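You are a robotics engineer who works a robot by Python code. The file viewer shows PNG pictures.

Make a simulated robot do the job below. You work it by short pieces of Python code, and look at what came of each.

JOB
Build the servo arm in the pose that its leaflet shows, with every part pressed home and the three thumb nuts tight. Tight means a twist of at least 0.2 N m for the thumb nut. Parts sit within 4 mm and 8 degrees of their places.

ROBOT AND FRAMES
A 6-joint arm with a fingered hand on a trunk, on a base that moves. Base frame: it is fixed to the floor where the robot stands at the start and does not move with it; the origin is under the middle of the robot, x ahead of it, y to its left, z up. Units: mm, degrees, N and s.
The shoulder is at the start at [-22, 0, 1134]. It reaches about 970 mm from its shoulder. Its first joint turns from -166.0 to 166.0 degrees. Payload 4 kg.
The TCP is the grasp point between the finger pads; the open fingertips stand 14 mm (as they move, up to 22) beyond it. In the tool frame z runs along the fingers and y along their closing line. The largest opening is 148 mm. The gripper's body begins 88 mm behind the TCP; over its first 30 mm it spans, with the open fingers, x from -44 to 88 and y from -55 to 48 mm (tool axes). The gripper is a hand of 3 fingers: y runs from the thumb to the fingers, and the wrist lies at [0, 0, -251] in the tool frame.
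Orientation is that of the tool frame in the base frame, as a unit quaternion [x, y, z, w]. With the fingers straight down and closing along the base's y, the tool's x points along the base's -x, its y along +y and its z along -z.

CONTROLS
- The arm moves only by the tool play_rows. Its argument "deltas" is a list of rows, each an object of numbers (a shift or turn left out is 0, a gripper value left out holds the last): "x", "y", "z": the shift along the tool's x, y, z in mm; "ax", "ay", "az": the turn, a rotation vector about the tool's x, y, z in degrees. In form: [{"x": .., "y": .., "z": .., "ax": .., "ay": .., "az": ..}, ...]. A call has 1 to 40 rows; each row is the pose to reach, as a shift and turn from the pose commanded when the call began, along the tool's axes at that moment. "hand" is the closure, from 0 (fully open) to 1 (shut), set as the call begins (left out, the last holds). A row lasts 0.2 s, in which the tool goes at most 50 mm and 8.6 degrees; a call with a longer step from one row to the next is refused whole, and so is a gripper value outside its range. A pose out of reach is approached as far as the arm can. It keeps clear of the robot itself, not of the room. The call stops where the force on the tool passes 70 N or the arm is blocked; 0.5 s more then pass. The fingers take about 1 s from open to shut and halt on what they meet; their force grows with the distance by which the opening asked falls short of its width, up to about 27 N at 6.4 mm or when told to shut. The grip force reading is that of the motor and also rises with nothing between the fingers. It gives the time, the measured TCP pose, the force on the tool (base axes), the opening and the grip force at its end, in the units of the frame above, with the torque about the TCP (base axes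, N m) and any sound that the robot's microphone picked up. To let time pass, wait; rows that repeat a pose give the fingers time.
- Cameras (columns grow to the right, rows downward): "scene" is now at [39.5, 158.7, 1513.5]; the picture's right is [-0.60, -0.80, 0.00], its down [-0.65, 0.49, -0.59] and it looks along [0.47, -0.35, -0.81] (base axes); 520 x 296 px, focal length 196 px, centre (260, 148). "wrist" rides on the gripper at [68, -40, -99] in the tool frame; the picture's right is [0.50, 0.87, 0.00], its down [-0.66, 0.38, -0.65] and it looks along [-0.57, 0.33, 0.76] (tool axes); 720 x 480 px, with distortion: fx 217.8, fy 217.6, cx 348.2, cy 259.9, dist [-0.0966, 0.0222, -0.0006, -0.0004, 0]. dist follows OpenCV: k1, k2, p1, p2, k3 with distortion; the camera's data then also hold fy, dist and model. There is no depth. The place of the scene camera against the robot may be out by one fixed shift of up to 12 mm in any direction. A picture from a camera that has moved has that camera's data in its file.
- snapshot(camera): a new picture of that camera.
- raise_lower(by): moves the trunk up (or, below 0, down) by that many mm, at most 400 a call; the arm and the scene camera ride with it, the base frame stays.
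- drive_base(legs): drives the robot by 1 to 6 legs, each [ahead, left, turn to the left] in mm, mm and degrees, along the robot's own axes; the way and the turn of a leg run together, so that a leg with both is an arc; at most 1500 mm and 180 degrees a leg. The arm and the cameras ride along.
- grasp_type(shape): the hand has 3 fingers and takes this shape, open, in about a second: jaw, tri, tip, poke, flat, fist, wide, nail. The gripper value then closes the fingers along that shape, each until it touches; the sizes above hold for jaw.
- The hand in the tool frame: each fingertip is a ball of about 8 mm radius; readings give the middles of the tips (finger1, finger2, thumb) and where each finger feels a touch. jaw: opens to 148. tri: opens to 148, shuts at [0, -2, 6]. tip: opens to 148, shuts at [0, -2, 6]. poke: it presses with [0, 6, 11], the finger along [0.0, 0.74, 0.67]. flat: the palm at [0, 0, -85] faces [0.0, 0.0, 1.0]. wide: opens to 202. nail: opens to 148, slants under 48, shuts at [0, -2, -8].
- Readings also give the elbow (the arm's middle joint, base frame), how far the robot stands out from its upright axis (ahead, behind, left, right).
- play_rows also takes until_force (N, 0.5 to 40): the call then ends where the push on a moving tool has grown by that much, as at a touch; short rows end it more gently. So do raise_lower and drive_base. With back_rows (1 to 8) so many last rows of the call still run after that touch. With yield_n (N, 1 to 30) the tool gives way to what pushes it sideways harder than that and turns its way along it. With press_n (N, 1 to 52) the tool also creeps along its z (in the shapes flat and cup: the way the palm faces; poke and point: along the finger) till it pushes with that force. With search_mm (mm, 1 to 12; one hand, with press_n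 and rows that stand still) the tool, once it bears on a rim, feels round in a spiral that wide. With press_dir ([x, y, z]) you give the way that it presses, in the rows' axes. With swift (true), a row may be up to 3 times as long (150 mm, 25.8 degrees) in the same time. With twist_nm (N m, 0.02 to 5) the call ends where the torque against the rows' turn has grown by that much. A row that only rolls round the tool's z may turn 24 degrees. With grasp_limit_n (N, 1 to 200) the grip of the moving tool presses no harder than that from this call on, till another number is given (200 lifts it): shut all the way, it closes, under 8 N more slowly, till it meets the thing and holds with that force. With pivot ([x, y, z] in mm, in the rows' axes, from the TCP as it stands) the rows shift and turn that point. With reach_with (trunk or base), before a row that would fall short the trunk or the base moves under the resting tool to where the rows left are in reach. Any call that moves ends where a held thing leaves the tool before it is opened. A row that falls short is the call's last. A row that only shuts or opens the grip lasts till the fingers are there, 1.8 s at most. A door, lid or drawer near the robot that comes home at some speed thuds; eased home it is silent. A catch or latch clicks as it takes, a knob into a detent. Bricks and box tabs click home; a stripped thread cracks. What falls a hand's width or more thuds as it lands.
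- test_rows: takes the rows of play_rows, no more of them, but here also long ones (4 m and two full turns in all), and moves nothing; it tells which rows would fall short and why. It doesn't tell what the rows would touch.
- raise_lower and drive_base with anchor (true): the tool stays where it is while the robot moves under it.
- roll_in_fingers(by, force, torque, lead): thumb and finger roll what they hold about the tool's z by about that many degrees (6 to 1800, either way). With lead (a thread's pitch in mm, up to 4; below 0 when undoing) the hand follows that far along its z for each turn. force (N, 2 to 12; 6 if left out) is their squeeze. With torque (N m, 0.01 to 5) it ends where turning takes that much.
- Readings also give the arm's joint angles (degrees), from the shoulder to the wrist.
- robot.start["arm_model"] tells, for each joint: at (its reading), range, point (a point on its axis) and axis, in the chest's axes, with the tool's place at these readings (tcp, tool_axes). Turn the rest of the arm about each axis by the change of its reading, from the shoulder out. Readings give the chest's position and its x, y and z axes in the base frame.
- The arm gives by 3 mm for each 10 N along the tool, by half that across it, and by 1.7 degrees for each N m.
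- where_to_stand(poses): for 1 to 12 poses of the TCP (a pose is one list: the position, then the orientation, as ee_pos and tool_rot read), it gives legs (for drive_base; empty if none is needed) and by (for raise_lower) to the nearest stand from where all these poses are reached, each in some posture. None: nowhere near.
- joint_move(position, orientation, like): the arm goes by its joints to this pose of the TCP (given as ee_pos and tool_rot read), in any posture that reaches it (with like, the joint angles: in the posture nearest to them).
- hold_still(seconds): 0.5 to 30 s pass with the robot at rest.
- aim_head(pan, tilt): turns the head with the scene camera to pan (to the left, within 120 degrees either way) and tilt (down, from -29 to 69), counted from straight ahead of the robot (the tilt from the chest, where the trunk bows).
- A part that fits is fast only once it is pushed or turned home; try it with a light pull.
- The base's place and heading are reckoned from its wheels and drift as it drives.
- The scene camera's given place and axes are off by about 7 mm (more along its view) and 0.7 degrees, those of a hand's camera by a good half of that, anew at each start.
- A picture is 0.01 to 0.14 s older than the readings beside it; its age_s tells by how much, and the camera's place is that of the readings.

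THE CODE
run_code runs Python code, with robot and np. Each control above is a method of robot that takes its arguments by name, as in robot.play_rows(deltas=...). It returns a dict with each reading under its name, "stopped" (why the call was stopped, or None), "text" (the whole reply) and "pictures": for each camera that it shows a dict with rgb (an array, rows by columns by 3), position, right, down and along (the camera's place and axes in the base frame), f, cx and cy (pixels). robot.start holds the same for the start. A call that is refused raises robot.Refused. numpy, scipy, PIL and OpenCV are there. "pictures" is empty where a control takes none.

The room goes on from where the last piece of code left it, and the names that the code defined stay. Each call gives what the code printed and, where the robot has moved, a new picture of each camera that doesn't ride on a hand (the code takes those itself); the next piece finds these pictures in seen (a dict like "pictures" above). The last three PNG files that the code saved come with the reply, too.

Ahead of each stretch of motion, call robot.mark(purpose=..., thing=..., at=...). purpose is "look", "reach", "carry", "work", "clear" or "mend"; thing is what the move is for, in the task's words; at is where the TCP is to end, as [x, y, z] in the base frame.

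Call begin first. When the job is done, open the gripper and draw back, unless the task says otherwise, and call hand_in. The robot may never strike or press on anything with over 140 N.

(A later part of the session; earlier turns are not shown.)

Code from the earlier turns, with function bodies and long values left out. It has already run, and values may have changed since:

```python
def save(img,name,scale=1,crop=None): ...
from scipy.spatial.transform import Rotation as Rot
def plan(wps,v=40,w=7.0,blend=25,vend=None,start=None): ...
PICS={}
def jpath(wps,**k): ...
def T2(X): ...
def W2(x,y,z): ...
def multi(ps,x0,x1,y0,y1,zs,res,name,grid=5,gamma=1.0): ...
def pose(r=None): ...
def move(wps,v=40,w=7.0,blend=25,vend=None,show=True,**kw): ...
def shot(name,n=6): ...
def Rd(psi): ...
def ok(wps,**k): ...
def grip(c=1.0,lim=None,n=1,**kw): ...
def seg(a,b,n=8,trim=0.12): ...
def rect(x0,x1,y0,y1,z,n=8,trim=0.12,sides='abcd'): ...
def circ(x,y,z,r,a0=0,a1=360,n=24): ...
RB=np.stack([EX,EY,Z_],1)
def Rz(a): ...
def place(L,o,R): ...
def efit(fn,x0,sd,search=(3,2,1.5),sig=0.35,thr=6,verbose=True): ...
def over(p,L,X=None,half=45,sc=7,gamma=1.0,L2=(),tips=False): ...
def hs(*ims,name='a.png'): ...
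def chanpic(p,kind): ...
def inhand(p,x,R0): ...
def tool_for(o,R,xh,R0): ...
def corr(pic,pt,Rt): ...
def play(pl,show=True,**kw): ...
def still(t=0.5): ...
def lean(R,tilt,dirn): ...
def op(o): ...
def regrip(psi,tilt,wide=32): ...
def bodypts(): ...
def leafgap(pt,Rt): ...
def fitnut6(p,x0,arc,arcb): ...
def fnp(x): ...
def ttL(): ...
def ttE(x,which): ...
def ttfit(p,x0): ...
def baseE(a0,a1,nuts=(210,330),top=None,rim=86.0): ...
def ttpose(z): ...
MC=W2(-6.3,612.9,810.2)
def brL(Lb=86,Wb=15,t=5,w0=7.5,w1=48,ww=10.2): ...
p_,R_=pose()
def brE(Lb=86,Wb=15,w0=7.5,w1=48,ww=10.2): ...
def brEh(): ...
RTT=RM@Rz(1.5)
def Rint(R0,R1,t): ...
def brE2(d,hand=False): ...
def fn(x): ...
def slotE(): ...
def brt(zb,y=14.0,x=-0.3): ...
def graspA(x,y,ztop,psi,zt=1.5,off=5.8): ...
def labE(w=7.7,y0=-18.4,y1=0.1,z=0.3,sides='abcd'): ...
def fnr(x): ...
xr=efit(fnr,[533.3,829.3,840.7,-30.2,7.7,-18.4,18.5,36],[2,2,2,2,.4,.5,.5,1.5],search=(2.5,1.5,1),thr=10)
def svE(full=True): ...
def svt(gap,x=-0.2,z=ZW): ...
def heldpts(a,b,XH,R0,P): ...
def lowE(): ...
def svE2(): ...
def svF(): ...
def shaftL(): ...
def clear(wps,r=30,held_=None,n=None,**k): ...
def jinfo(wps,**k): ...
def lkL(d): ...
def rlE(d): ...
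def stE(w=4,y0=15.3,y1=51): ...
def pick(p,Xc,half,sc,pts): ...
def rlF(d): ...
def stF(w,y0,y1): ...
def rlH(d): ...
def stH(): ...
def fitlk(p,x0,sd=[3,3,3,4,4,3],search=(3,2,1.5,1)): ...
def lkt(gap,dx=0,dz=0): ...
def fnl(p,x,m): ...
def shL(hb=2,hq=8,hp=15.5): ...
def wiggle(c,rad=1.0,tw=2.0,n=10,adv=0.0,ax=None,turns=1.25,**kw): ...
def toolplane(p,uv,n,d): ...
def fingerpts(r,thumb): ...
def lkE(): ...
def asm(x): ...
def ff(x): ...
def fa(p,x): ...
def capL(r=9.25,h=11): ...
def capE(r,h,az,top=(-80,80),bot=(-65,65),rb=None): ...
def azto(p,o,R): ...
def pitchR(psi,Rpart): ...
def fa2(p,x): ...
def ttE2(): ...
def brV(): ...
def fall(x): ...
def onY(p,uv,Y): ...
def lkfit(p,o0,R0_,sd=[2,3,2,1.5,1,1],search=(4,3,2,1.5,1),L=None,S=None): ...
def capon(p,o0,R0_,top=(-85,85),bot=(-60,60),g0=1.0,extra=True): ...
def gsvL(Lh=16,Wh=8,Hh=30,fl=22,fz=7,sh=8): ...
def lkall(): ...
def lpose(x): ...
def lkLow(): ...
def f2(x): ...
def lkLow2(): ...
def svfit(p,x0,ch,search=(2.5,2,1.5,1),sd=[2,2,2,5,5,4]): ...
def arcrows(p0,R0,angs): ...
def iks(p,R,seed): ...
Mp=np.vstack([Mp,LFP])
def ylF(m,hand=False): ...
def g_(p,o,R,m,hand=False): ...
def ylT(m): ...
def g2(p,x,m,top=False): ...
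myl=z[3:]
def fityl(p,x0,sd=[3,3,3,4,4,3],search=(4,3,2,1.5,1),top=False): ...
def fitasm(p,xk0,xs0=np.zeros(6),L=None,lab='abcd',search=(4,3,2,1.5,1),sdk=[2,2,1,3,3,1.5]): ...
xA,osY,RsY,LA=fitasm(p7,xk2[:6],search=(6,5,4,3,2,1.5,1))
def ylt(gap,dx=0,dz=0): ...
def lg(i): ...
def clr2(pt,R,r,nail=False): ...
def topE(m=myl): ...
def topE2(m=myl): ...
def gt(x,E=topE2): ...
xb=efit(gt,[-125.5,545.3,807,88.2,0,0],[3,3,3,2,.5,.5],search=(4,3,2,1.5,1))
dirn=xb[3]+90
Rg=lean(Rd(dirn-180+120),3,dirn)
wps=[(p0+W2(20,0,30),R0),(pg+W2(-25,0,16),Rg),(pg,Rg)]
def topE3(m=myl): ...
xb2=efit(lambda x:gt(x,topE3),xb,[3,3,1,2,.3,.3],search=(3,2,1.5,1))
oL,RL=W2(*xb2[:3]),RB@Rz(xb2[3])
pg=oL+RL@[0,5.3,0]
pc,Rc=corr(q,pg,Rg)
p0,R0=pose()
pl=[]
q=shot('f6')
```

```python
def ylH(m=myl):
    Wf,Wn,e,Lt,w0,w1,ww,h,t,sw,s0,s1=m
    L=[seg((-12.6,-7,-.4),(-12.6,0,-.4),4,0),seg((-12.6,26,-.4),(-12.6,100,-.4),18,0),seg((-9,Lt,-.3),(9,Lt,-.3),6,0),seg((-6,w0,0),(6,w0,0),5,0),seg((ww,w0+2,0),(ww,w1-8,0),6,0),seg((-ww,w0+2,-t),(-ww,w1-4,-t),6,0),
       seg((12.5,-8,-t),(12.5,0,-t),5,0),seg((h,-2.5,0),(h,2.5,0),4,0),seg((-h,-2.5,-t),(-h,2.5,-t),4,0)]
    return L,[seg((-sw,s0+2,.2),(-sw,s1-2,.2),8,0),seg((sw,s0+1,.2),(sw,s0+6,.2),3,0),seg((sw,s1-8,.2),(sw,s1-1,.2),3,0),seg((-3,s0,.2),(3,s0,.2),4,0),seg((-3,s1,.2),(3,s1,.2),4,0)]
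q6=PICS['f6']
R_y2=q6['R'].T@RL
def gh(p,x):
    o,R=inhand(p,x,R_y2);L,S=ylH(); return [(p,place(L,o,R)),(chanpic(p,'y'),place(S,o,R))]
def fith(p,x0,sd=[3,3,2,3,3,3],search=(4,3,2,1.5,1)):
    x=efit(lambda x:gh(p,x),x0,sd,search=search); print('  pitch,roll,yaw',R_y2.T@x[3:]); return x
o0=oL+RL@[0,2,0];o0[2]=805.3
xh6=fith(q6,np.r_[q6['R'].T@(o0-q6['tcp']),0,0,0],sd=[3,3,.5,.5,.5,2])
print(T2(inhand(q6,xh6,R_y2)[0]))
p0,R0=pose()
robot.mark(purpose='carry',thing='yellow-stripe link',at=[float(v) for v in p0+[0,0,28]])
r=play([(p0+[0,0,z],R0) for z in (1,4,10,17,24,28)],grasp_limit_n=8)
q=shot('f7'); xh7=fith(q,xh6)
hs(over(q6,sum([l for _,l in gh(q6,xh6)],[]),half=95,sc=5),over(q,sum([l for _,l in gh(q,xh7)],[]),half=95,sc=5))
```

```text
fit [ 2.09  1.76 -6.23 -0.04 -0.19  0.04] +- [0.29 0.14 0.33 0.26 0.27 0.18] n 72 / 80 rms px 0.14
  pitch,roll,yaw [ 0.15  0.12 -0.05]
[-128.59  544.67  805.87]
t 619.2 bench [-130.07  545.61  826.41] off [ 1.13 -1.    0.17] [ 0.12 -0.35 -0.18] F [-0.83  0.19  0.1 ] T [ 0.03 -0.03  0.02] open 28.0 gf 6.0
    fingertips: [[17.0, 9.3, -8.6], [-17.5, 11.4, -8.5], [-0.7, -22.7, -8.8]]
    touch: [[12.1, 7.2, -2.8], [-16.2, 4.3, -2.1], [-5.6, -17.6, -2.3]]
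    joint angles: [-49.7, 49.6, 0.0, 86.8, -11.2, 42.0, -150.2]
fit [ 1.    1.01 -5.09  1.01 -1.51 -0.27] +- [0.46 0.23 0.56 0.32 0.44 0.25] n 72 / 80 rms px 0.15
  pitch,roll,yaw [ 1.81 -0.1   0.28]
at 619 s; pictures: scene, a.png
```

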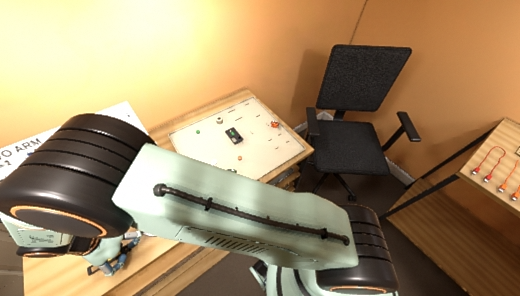

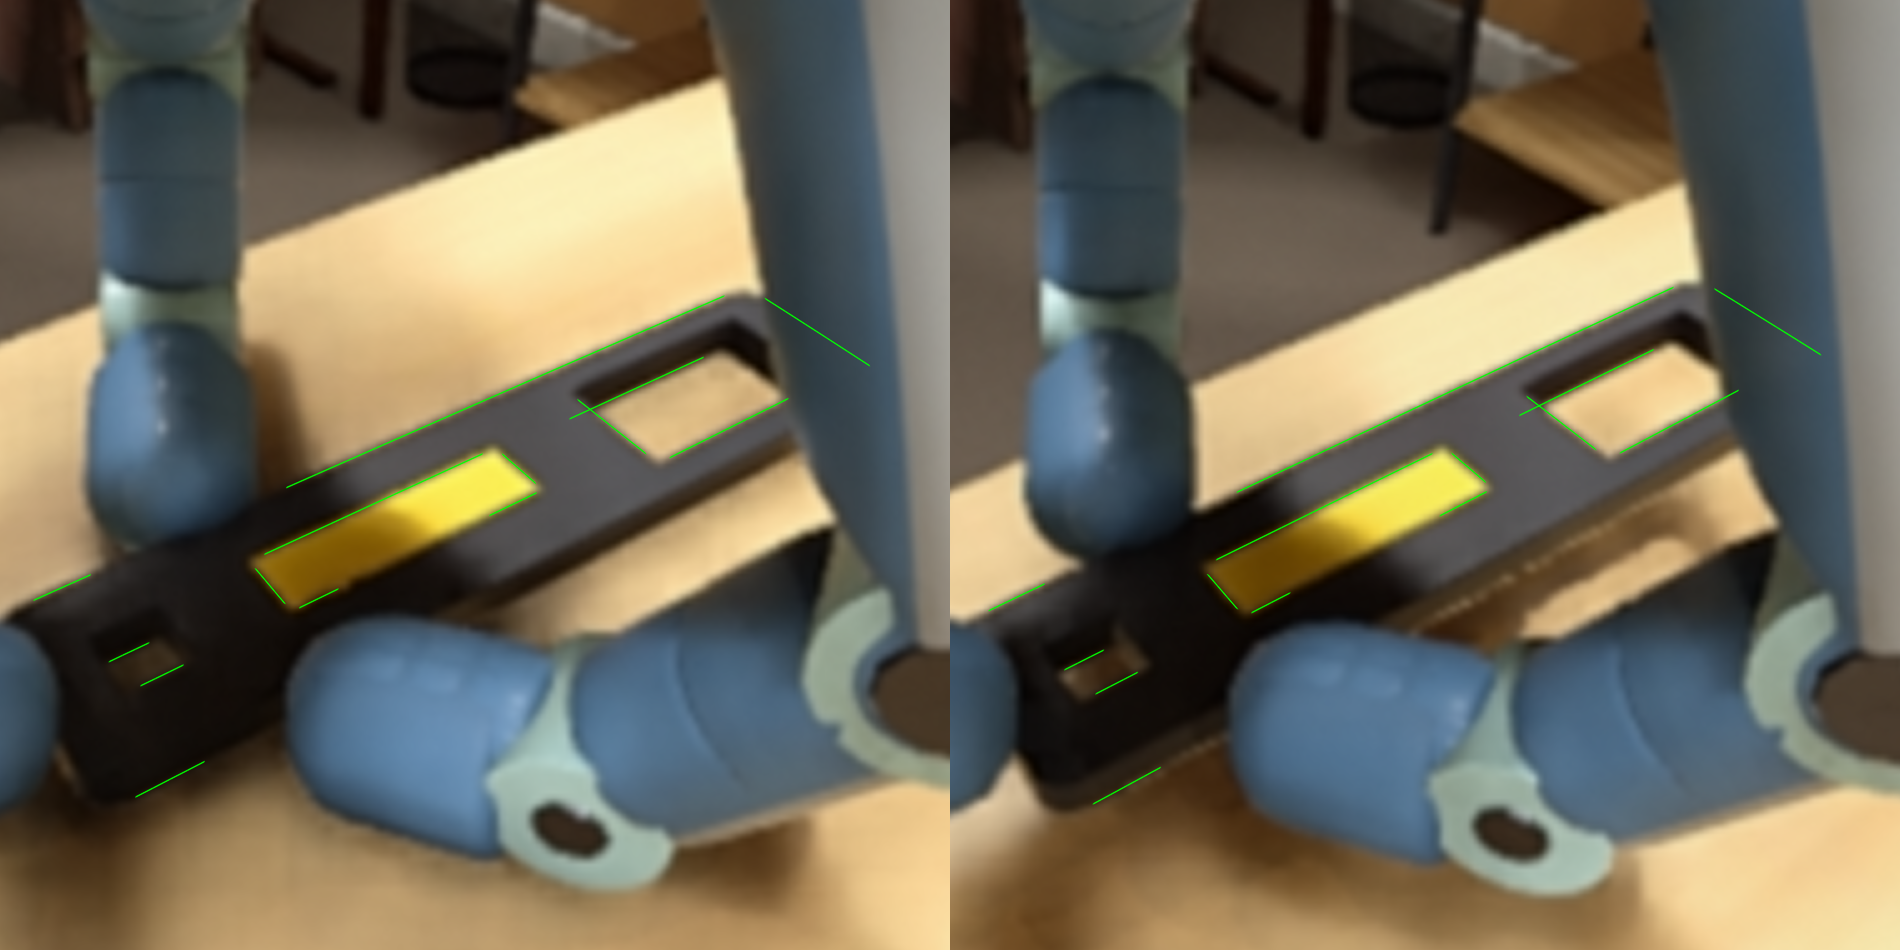

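```python
def ylH(m=myl):
    Wf,Wn,e,Lt,w0,w1,ww,h,t,sw,s0,s1=m
    L=[seg((-12.6,-7,-.4),(-12.6,0,-.4),4,0),seg((-12.6,26,-.4),(-12.6,100,-.4),18,0),seg((-3,w0,0),(6,w0,0),5,0),seg((ww,w0+2,0),(ww,w1-13,0),6,0),seg((-ww,w0+8,-t),(-ww,w1-4,-t),6,0),seg((-6,w1,-t),(0,w1,-t),4,0),
       seg((12.5,-8,-t),(12.5,0,-t),5,0),seg((h,-2.5,0),(h,2.5,0),4,0),seg((-h,-2.5,-t),(-h,2.5,-t),4,0)]
    return L,[seg((-sw,s0+2,.2),(-sw,s1-2,.2),8,0),seg((sw,s0+1,.2),(sw,s1-1,.2),8,0),seg((-3,s0,.2),(3,s0,.2),4,0),seg((-3,s1,.2),(3,s1,.2),4,0)]
xh7=fith(PICS['f7'],xh7)
r=still(2.0)
q=shot('f8'); xh8=fith(q,xh7)
hs(over(PICS['f7'],sum([l for _,l in gh(PICS['f7'],xh7)],[]),half=95,sc=5),over(q,sum([l for _,l in gh(q,xh7)],[]),half=95,sc=5))
```

```text
fit [ 0.97  1.02 -5.08  1.03 -1.43 -0.3 ] +- [0.41 0.18 0.47 0.3  0.32 0.16] n 80 / 80 rms px 0.15
  pitch,roll,yaw [ 1.75 -0.16  0.31]
bench [-129.98  545.58  826.58] off [ 1.22 -1.03  0.34] F [ 0.41 -0.05 -0.5 ] T [-0.03 -0.    0.04] open 27.8 gf 3.8 [[17.0, 9.3, -8.6], [-17.2, 10.5, -9.4], [-0.7, -22.7, -8.8]] [None, [-15.9, 3.7, -2.3], [-4.7, -17.5, -1.9]]
fit [ 1.07  0.78 -4.98  1.1  -2.51  0.02] +- [0.4  0.17 0.46 0.3  0.33 0.16] n 78 / 80 rms px 0.13
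  pitch,roll,yaw [ 2.72  0.31 -0.03]
at 621 s; pictures: scene, a.png
```

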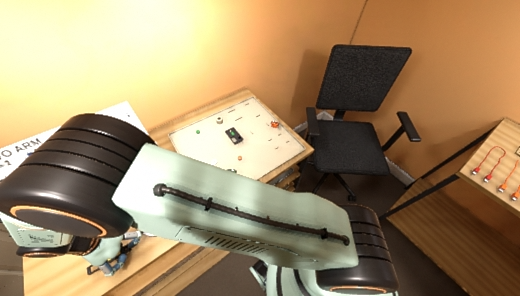

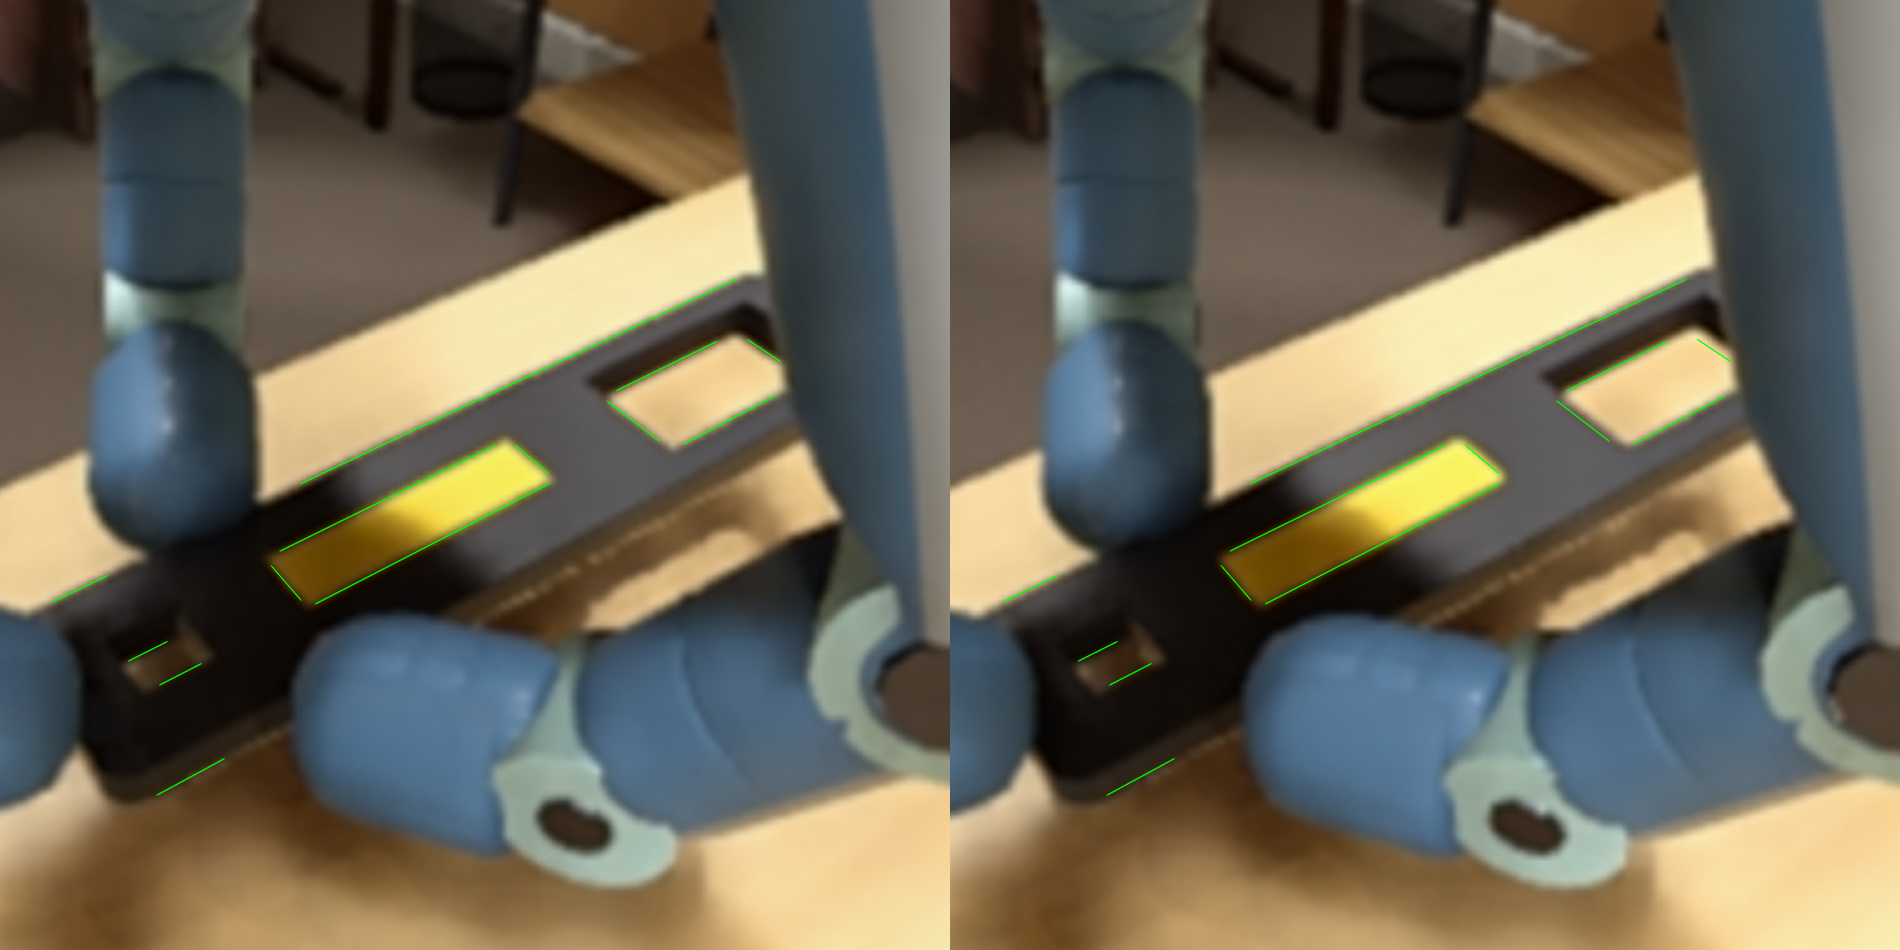

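```python
RYL=RsY@Rz(90)
pt,Rt=tool_for(ylt(24),RYL,xh8,R_y2); print(T2(pt),T2(Rt.T))
p0,R0=pose()
LP=np.vstack([seg((x,-12,z),(x,104.5,z),15,0) for x in(-12.5,12.5) for z in(0,-6)])
wps=[(W2(-135,540,880),Rint(R0,Rt,0.08)),(W2(-105,530,990),Rint(R0,Rt,0.6)),(pt+W2(-25,-22,-5),Rint(R0,Rt,0.97)),(pt,Rt)]
jinfo(wps,v=28,w=5,blend=25)
pl=plan(wps,v=28,w=5,blend=25)
print([int(min(clr2(a,b,21,True).values())) for a,b in pl])
print([int(np.linalg.norm(heldpts(a,b,xh8,R_y2,LP)[:,None]-Mp,axis=2).min()) for a,b in pl])
print(jpath(wps,v=28,w=5,blend=25).round()[::2])
print(ok(wps,v=28,w=5,blend=25))
```

```text
[ -16.    569.26 1053.2 ] [[ 0.83 -0.19  0.53]
 [ 0.53 -0.06 -0.85]
 [ 0.19  0.98  0.05]]
rows 22 minJ5 40.0 steps [2. 3. 3. 8. 5. 9.] J6 -148.0 -43.0 end [ -66.   42.  126. -104.   97.  -43.    0.]
[27, 45, 52, 53, 55, 57, 61, 66, 75, 84, 93, 91, 87, 79, 71, 63, 56, 49, 42, 33, 27, 23]
[38, 48, 64, 75, 84, 95, 100, 105, 104, 102, 101, 98, 91, 83, 75, 65, 55, 47, 40, 30, 23, 18]
[[ -50.   48.   88.  -13.   42. -148.    0.]
 [ -54.   42.   93.  -23.   41. -137.    0.]
 [ -58.   38.   99.  -39.   40. -119.    0.]
 [ -62.   36.  104.  -55.   43. -102.    0.]
 [ -66.   34.  108.  -67.   48.  -88.    0.]
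 [ -69.   34.  111.  -76.   56.  -77.    0.]
 [ -72.   35.  114.  -84.   65.  -68.    0.]
 [ -72.   36.  117.  -90.   73.  -60.    0.]
 [ -72.   38.  120.  -95.   83.  -53.    0.]
 [ -71.   41.  123.  -99.   92.  -48.    0.]
 [ -68.   42.  125. -103.   96.  -44.    0.]]
True
at 621 s; pictures: scene
```

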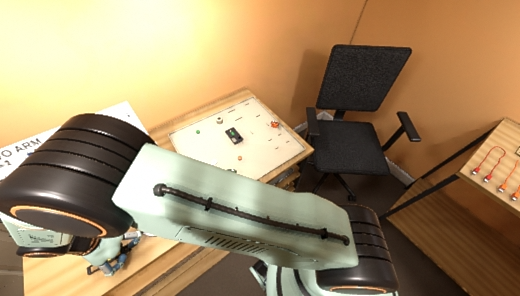

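```python
robot.mark(purpose='carry',thing='yellow-stripe link',at=[float(v) for v in pt])
r=play(pl[:9])
q=shot('f9'); xh9=fith(q,xh8)
hs(over(q,sum([l for _,l in gh(q,xh9)],[]),half=95,sc=5),over(q,sum([l for _,l in gh(q,xh8)],[]),half=95,sc=5))
```

```text
t 623.5 bench [-115.91  532.31  951.34] off [-0.13 -1.28  0.86] [-0.22 -0.06 -0.07] F [ 0.38 -0.56  0.2 ] T [ 0.01 -0.02  0.  ] open 27.1 gf 5.5
    fingertips: [[17.0, 9.3, -8.6], [-17.4, 11.0, -8.1], [-0.7, -22.7, -8.8]]
    touch: [[10.5, 9.1, -1.9], [-15.7, 4.1, -2.2], [-5.2, -18.2, -1.8]]
    joint angles: [-65.7, 34.0, 0.0, 108.1, -67.1, 48.4, -88.1]
fit [ 0.36  0.87 -3.99  1.53 -2.12 -0.32] +- [0.39 0.16 0.44 0.3  0.32 0.15] n 79 / 80 rms px 0.13
  pitch,roll,yaw [ 2.6  -0.25  0.34]
at 623 s; pictures: scene, a.png
```

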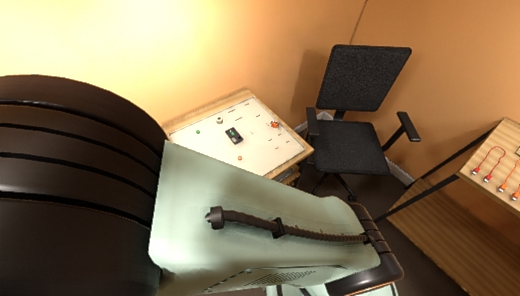

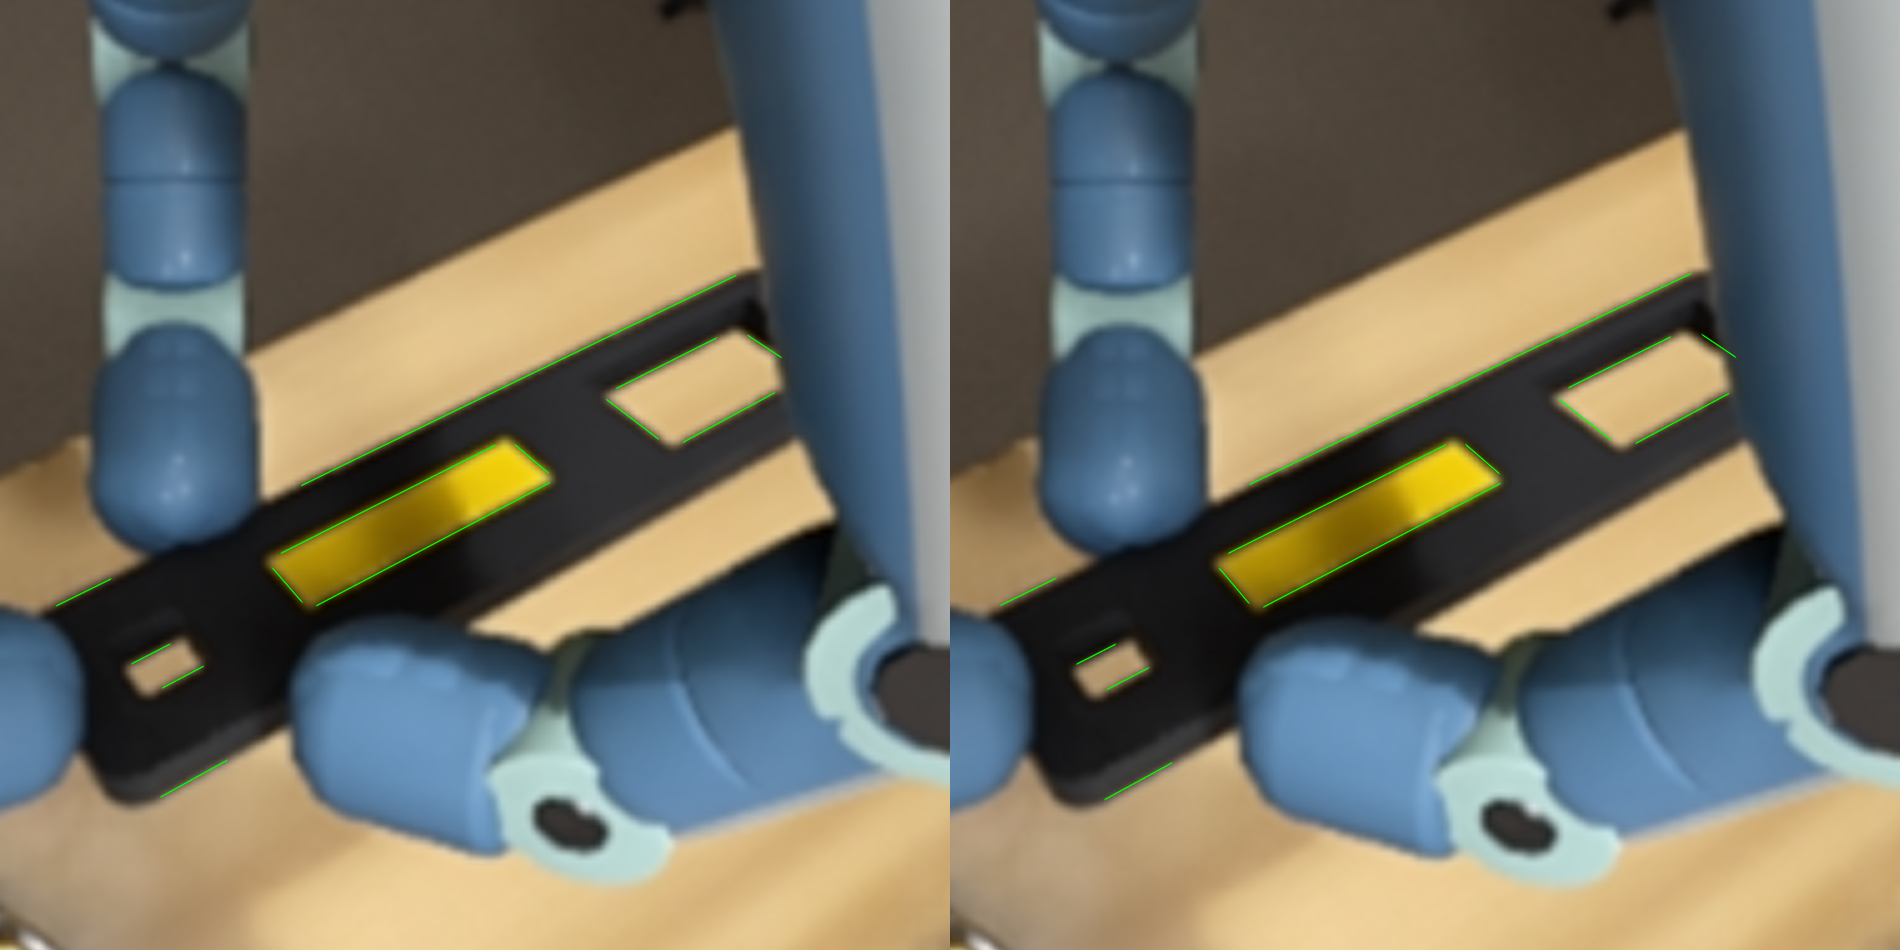

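```python
r=move(wps[1:],v=28,w=5,blend=25)
q=shot('f10'); xh10=fith(q,xh8)
xA2,os2,Rs2,LL=fitasm(q,xA[:6],xA[6:],L=[],lab='abcd')
save(q['rgb'],'b.png',2)
hs(over(q,sum([l for _,l in gh(q,xh10)],[]),half=95,sc=5),over(q,LL+place(shL(1.2,7,14),os2,Rs2),X=os2,half=95,sc=5))
```

```text
t 626.7 bench [ -15.63  567.49 1053.01] off [ 0.36 -1.77 -0.19] [-0.3  -0.1   0.01] F [ 0.3   0.04 -0.1 ] T [-0.02 -0.02 -0.01] open 26.9 gf 5.6
    fingertips: [[16.6, 7.6, -8.4], [-17.4, 11.0, -8.1], [-0.7, -22.7, -8.8]]
    touch: [[11.3, 8.6, -1.0], [-15.5, 5.6, -1.7], [-5.5, -18.2, -1.3]]
    joint angles: [-66.6, 41.3, 0.0, 126.0, -104.2, 96.5, -43.4]
fit [ 0.5   0.85 -3.59  3.19 -2.8  -1.33] +- [0.44 0.19 0.5  0.32 0.34 0.17] n 75 / 80 rms px 0.16
  pitch,roll,yaw [ 4.03 -1.28  1.41]
fit [-0.09 -3.7  -2.37  1.6  -2.68 -0.88  0.13  0.74  0.16 -0.08 -0.1  -0.44] +- [0.21 0.7  0.75 0.59 0.34 1.19 0.22 0.4  0.39 0.7  0.7  0.66] n 33 / 60 rms px 0.1
shaft foot [ -3.96 -19.05 243.14] servo rot [ 1.53 -2.25 -0.98]
at 627 s; pictures: scene, b.png, a.png
```

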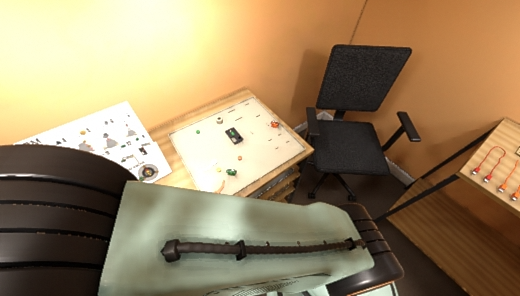

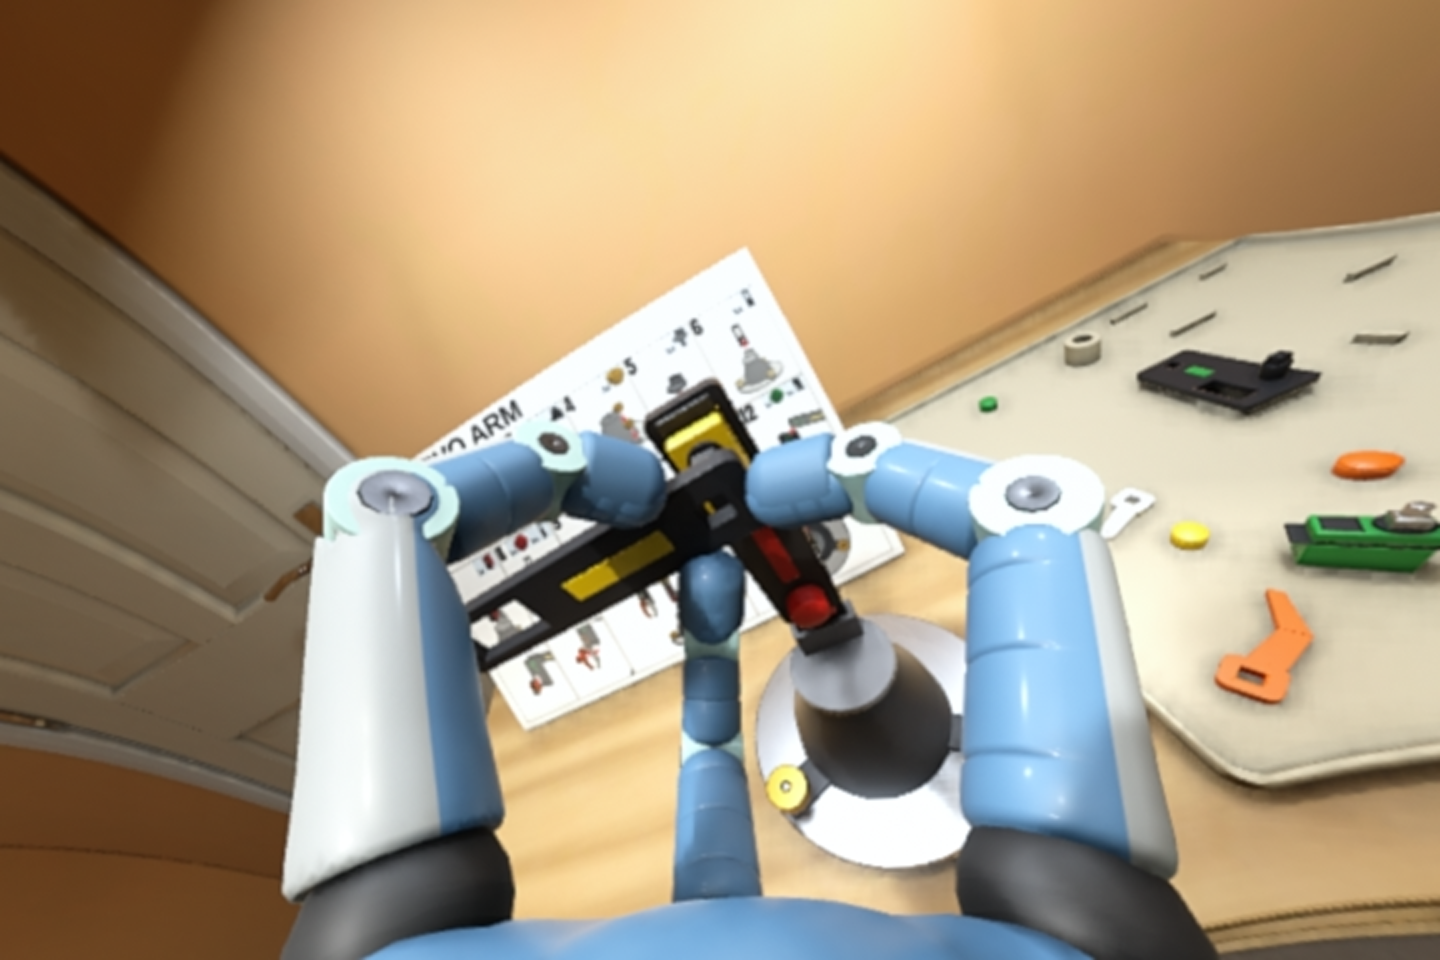

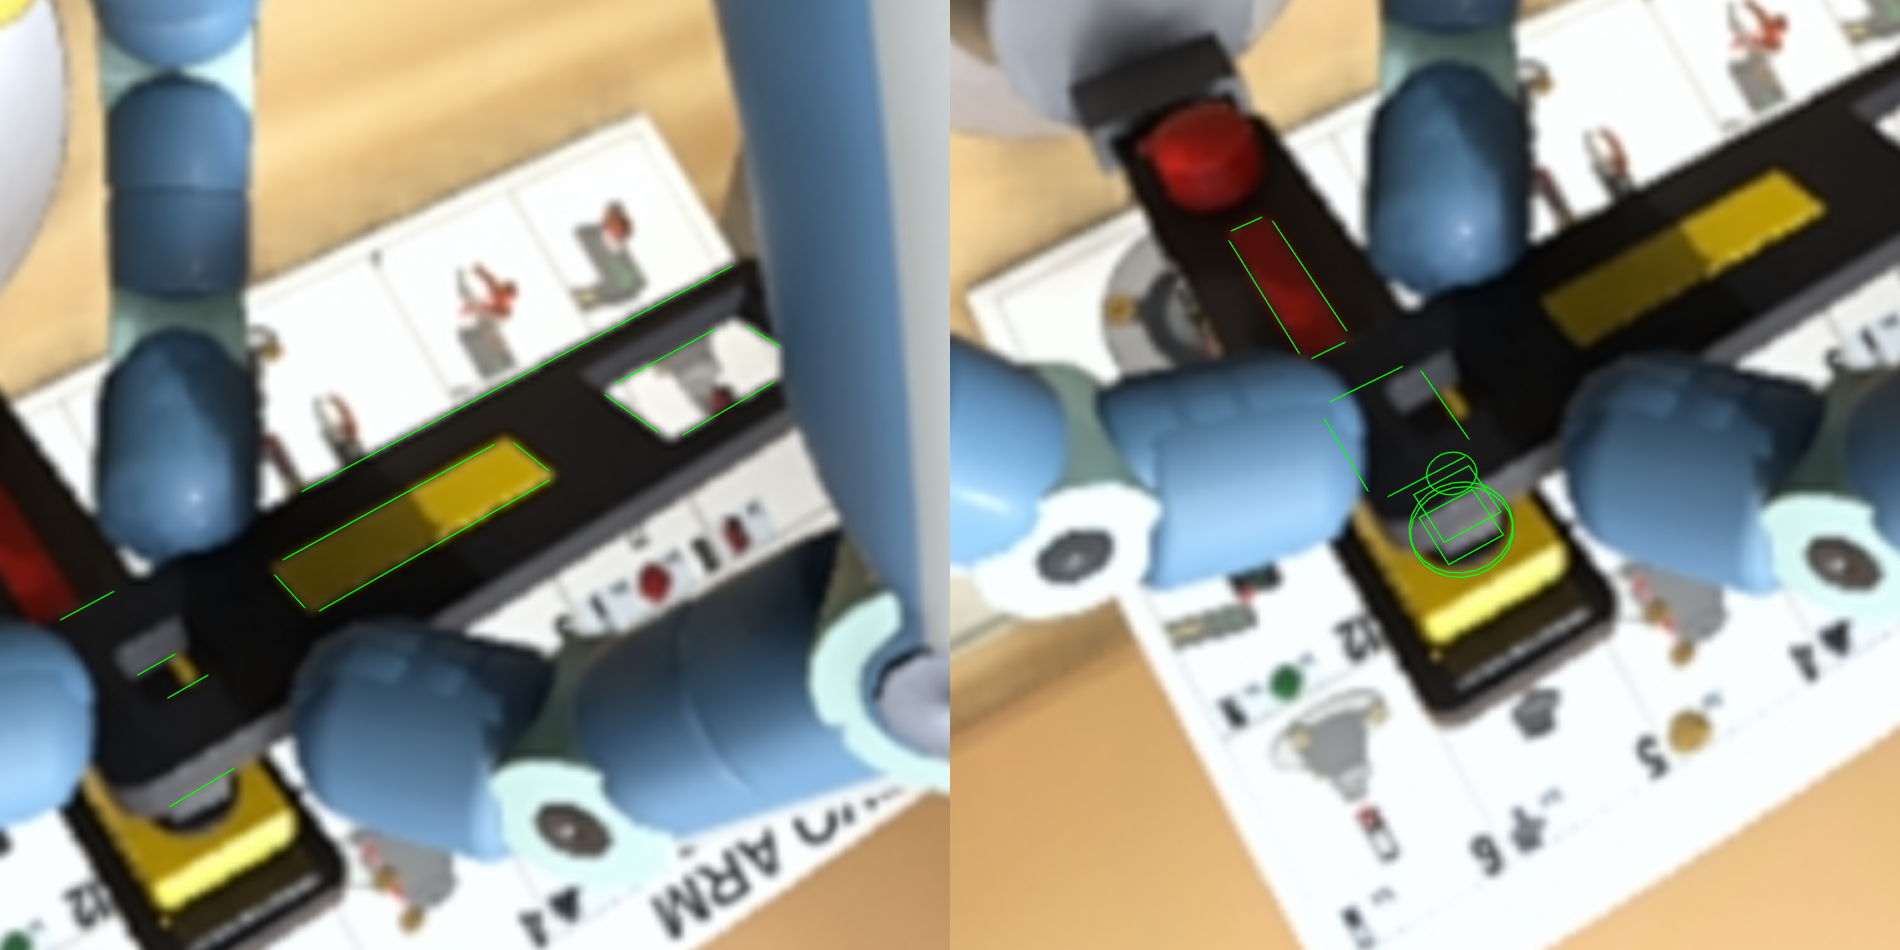

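```python
print(xr)
def sY(x): return osY+RTT@x[:3],Rot.from_rotvec(RTT@x[3:6],degrees=True).as_matrix()@RsY
LY=[seg((-10,11,-.3),(-10,18,-.3),5,0),seg((10,11,-.3),(10,18,-.3),5,0),seg((-8,20,-xr[7]),(8,20,-xr[7]),8,0),circ(0,10,0.2,6.7,40,140,10),seg((10,20,-1.5),(10,20,-6),4,0),seg((-10,20,-1.5),(-10,20,-6),4,0)]
def gy(x):
    o,R=sY(x); ol=o-R@[0,85.4,10.0]
    return [(chanpic(q,'y'),place(LY,o,R)),(chanpic(q,'r'),place(lkE()[1],ol,R)),(p_,place([seg((-8,20,-.2),(8,20,-.2),8,0)],o,R))]
p_=q
xs=efit(gy,np.zeros(6),[1.5,1.5,.7,1,1,1.5],search=(3,2,1.5,1))
o1,R1=sY(xs); print(RTT.T@(o1+R1@[0,10,0]-MC), RTT.T@(osY+RsY@[0,10,0]-MC))
hs(over(q,sum([l for _,l in gy(np.zeros(6))],[])+place(shL(1.2,7,14),osY,RsY),X=osY,half=60,sc=8,gamma=.6),over(q,sum([l for _,l in gy(xs)],[]),X=osY,half=60,sc=8,gamma=.6))
```

```text
[532.79 828.78 841.43 -30.13   7.77 -18.09  18.51  33.41]
fit [ 1.61 -3.56 -0.11  0.7   0.21 -1.  ] +- [0.13 0.59 0.3  0.26 0.16 0.88] n 54 / 72 rms px 0.17
[ -3.29 -21.91 243.7 ] [ -4.93 -18.23 243.82]
at 627 s; pictures: a.png
```

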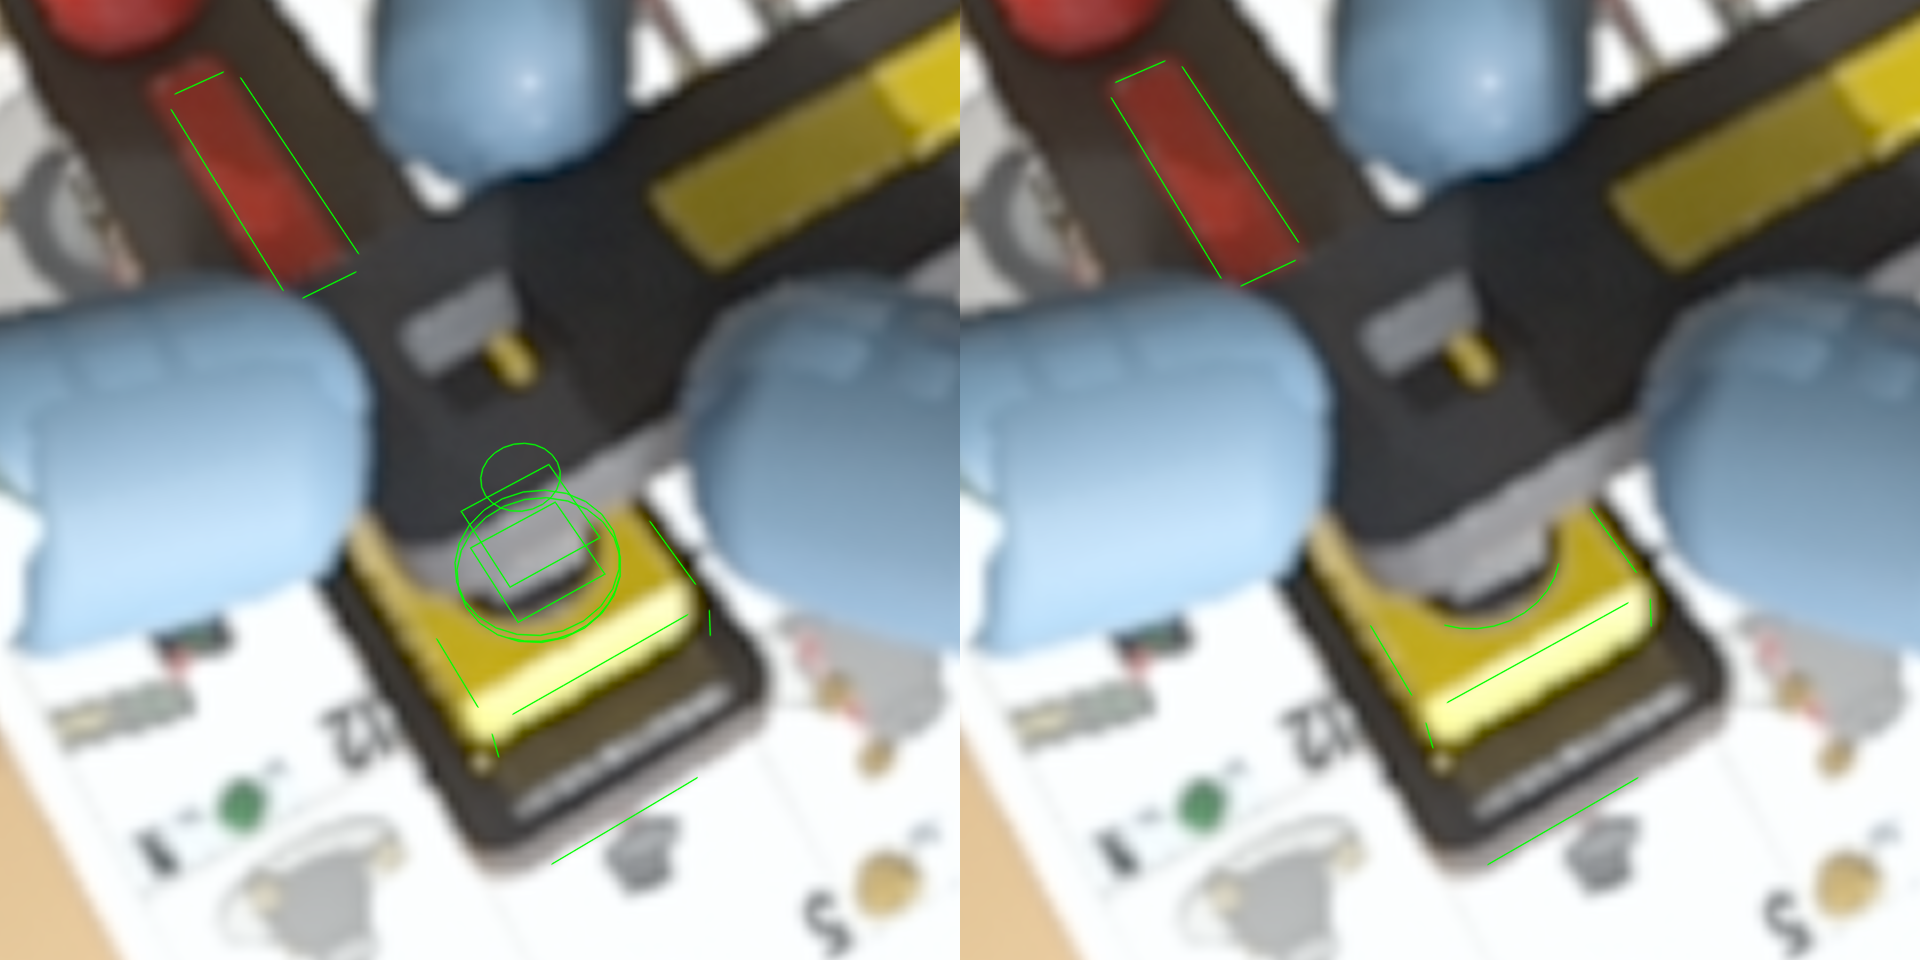

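```python
q0=PICS['f0']; print(T2(q0['position']),T2(q['position']))
LY=[seg((-10,11,-.3),(-10,18,-.3),5,0),circ(0,10,0.2,6.7,40,140,10),seg((10,11,-6.5),(10,18,-6.5),5,0),seg((-8,20,-7),(8,20,-7),8,0)]
lab=labE(xr[4],xr[5],xr[5]+xr[6],sides='abd')
def gy0(x):
    o,R=sY(x); ol=o-R@[0,85.4,10.0]
    return [(chanpic(q0,'y'),place(lab,o,R)),(chanpic(q0,'r'),place(lkE()[1],ol,R))]
def gy1(x):
    o,R=sY(x); ol=o-R@[0,85.4,10.0]
    return [(chanpic(q,'y'),place(LY,o,R)),(chanpic(q,'r'),place([lkE()[1][i] for i in(0,1,3)],ol,R))]
xs0=efit(gy0,np.zeros(6),[1.,2,.7,1,1,1.5],search=(3,2,1.5,1))
xs1=efit(gy1,xs0,[1.5,.3,1.5,1,1,1.],search=(3,2,1.5,1))
for x in (xs0,xs1): o1,R1=sY(x); print(RTT.T@(o1+R1@[0,10,0]-MC))
o0_,R0_=sY(xs0);o1,R1=sY(xs1)
hs(over(q0,sum([l for _,l in gy0(xs0)],[])+place(shL(1.2,7,14),o0_,R0_),X=osY,half=60,sc=8,gamma=.6),over(q,sum([l for _,l in gy1(xs1)],[])+place(shL(1.2,7,14),o1,R1),X=osY,half=60,sc=8,gamma=.6))
```

```text
[ 111.09  482.7  1135.29] [  -3.12  467.1  1116.97]
fit [ 1.34 -1.42 -0.47  0.75 -0.54  3.3 ] +- [0.63 0.48 0.5  0.26 0.41 0.58] n 50 / 52 rms px 0.16
fit [ 1.39 -1.66 -0.95 -0.18 -0.44  1.52] +- [0.1  0.28 0.15 0.19 0.13 0.75] n 51 / 52 rms px 0.17
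[ -3.66 -19.8  243.34]
[ -3.61 -19.87 242.87]
at 627 s; pictures: a.png
```

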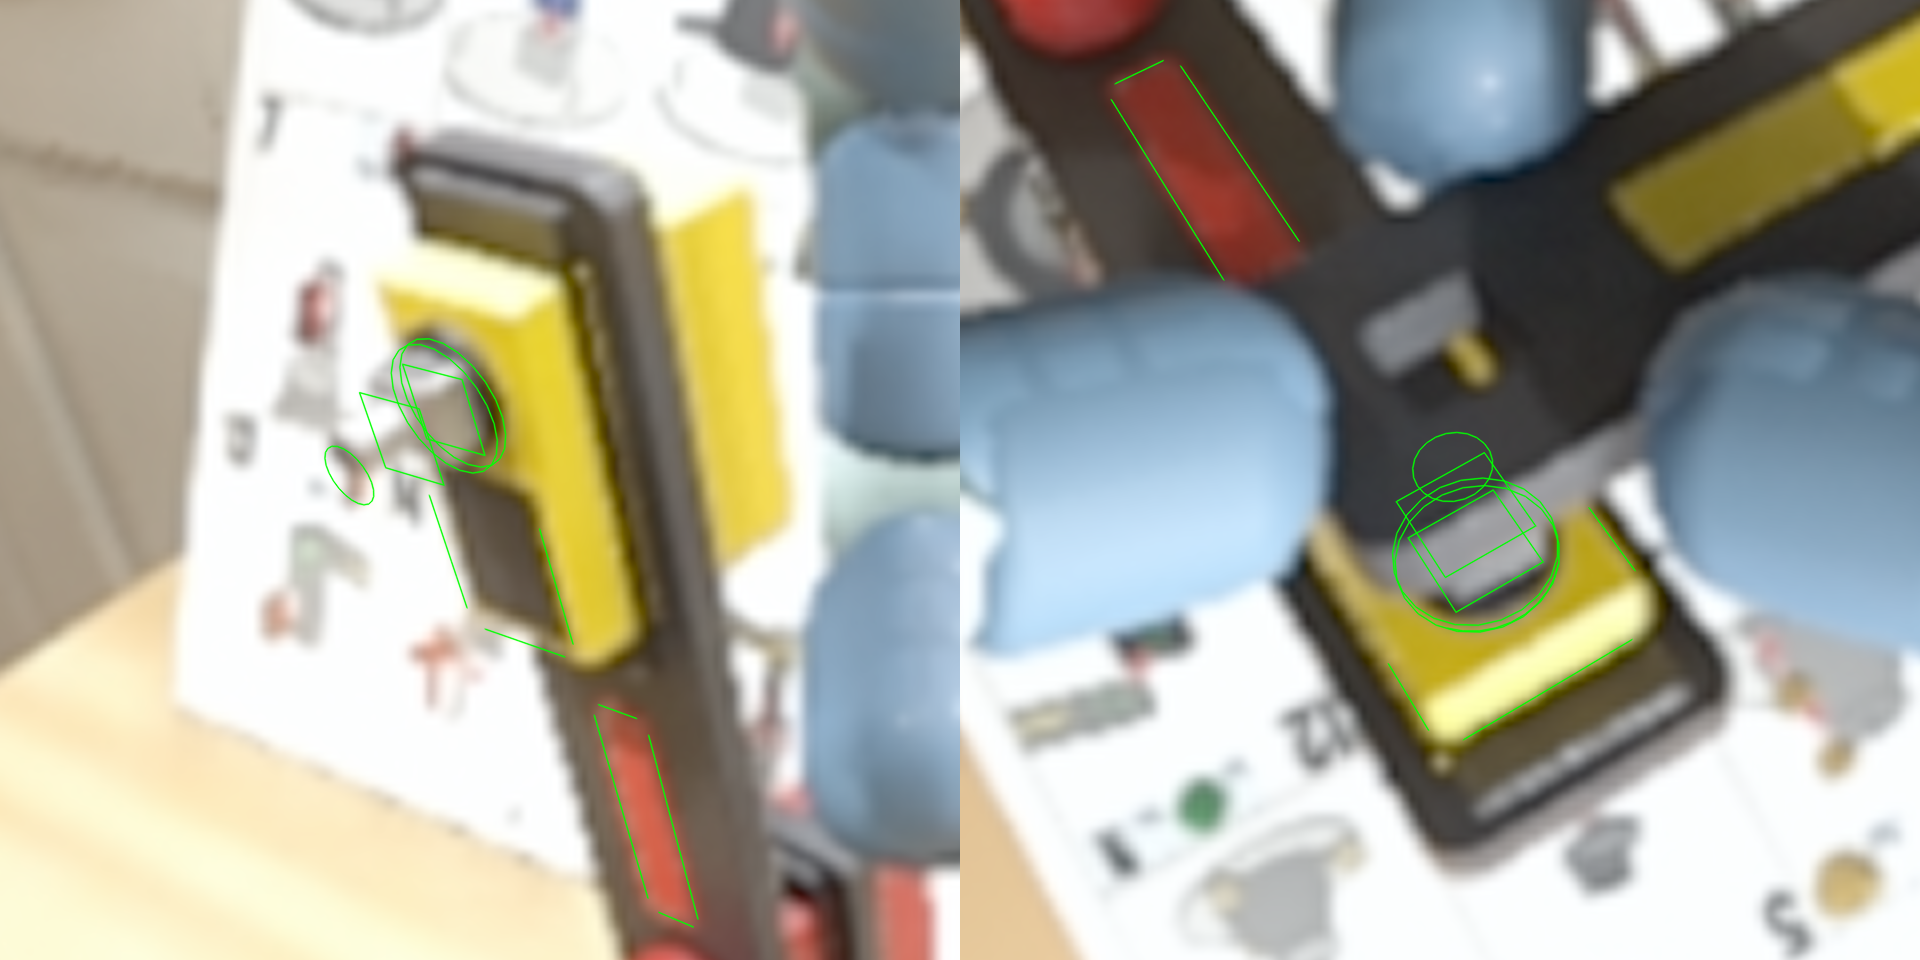

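```python
def gy0(x):
    o,R=sY(x); ol=o-R@[0,85.4,10.0]
    return [(q0,place(labE(xr[4],xr[5],xr[5]+xr[6],sides='abc'),o,R)),(chanpic(q0,'y'),place([seg((10,-18,-9.3),(10,18,-9.3),10,0),seg((-8,20,-7),(8,20,-7),8,0),circ(0,10,0.2,6.7,-30,90,10)],o,R)),(chanpic(q0,'r'),place([lkE()[1][i] for i in(1,2,3)],ol,R))]
xs0=efit(gy0,[0,0,1.,0,0,0],[1.,2,1,1,1,1.],search=(2.5,2,1.5,1))
o0_,R0_=sY(xs0);print(RTT.T@(o0_+R0_@[0,10,0]-MC))
hs(over(q0,sum([l for _,l in gy0(np.zeros(6))],[])+place(shL(1.2,7,14),osY,RsY),X=osY,half=60,sc=8,gamma=1.5),over(q0,sum([l for _,l in gy0(xs0)],[])+place(shL(1.2,7,14),o0_,R0_),X=osY,half=60,sc=8,gamma=1.5))
```

```text
fit [ 1.25 -0.56  1.32 -0.6  -0.39 -1.07] +- [0.57 0.47 0.39 0.22 0.37 0.7 ] n 60 / 70 rms px 0.19
[ -3.75 -18.68 245.14]
at 627 s; pictures: a.png
```

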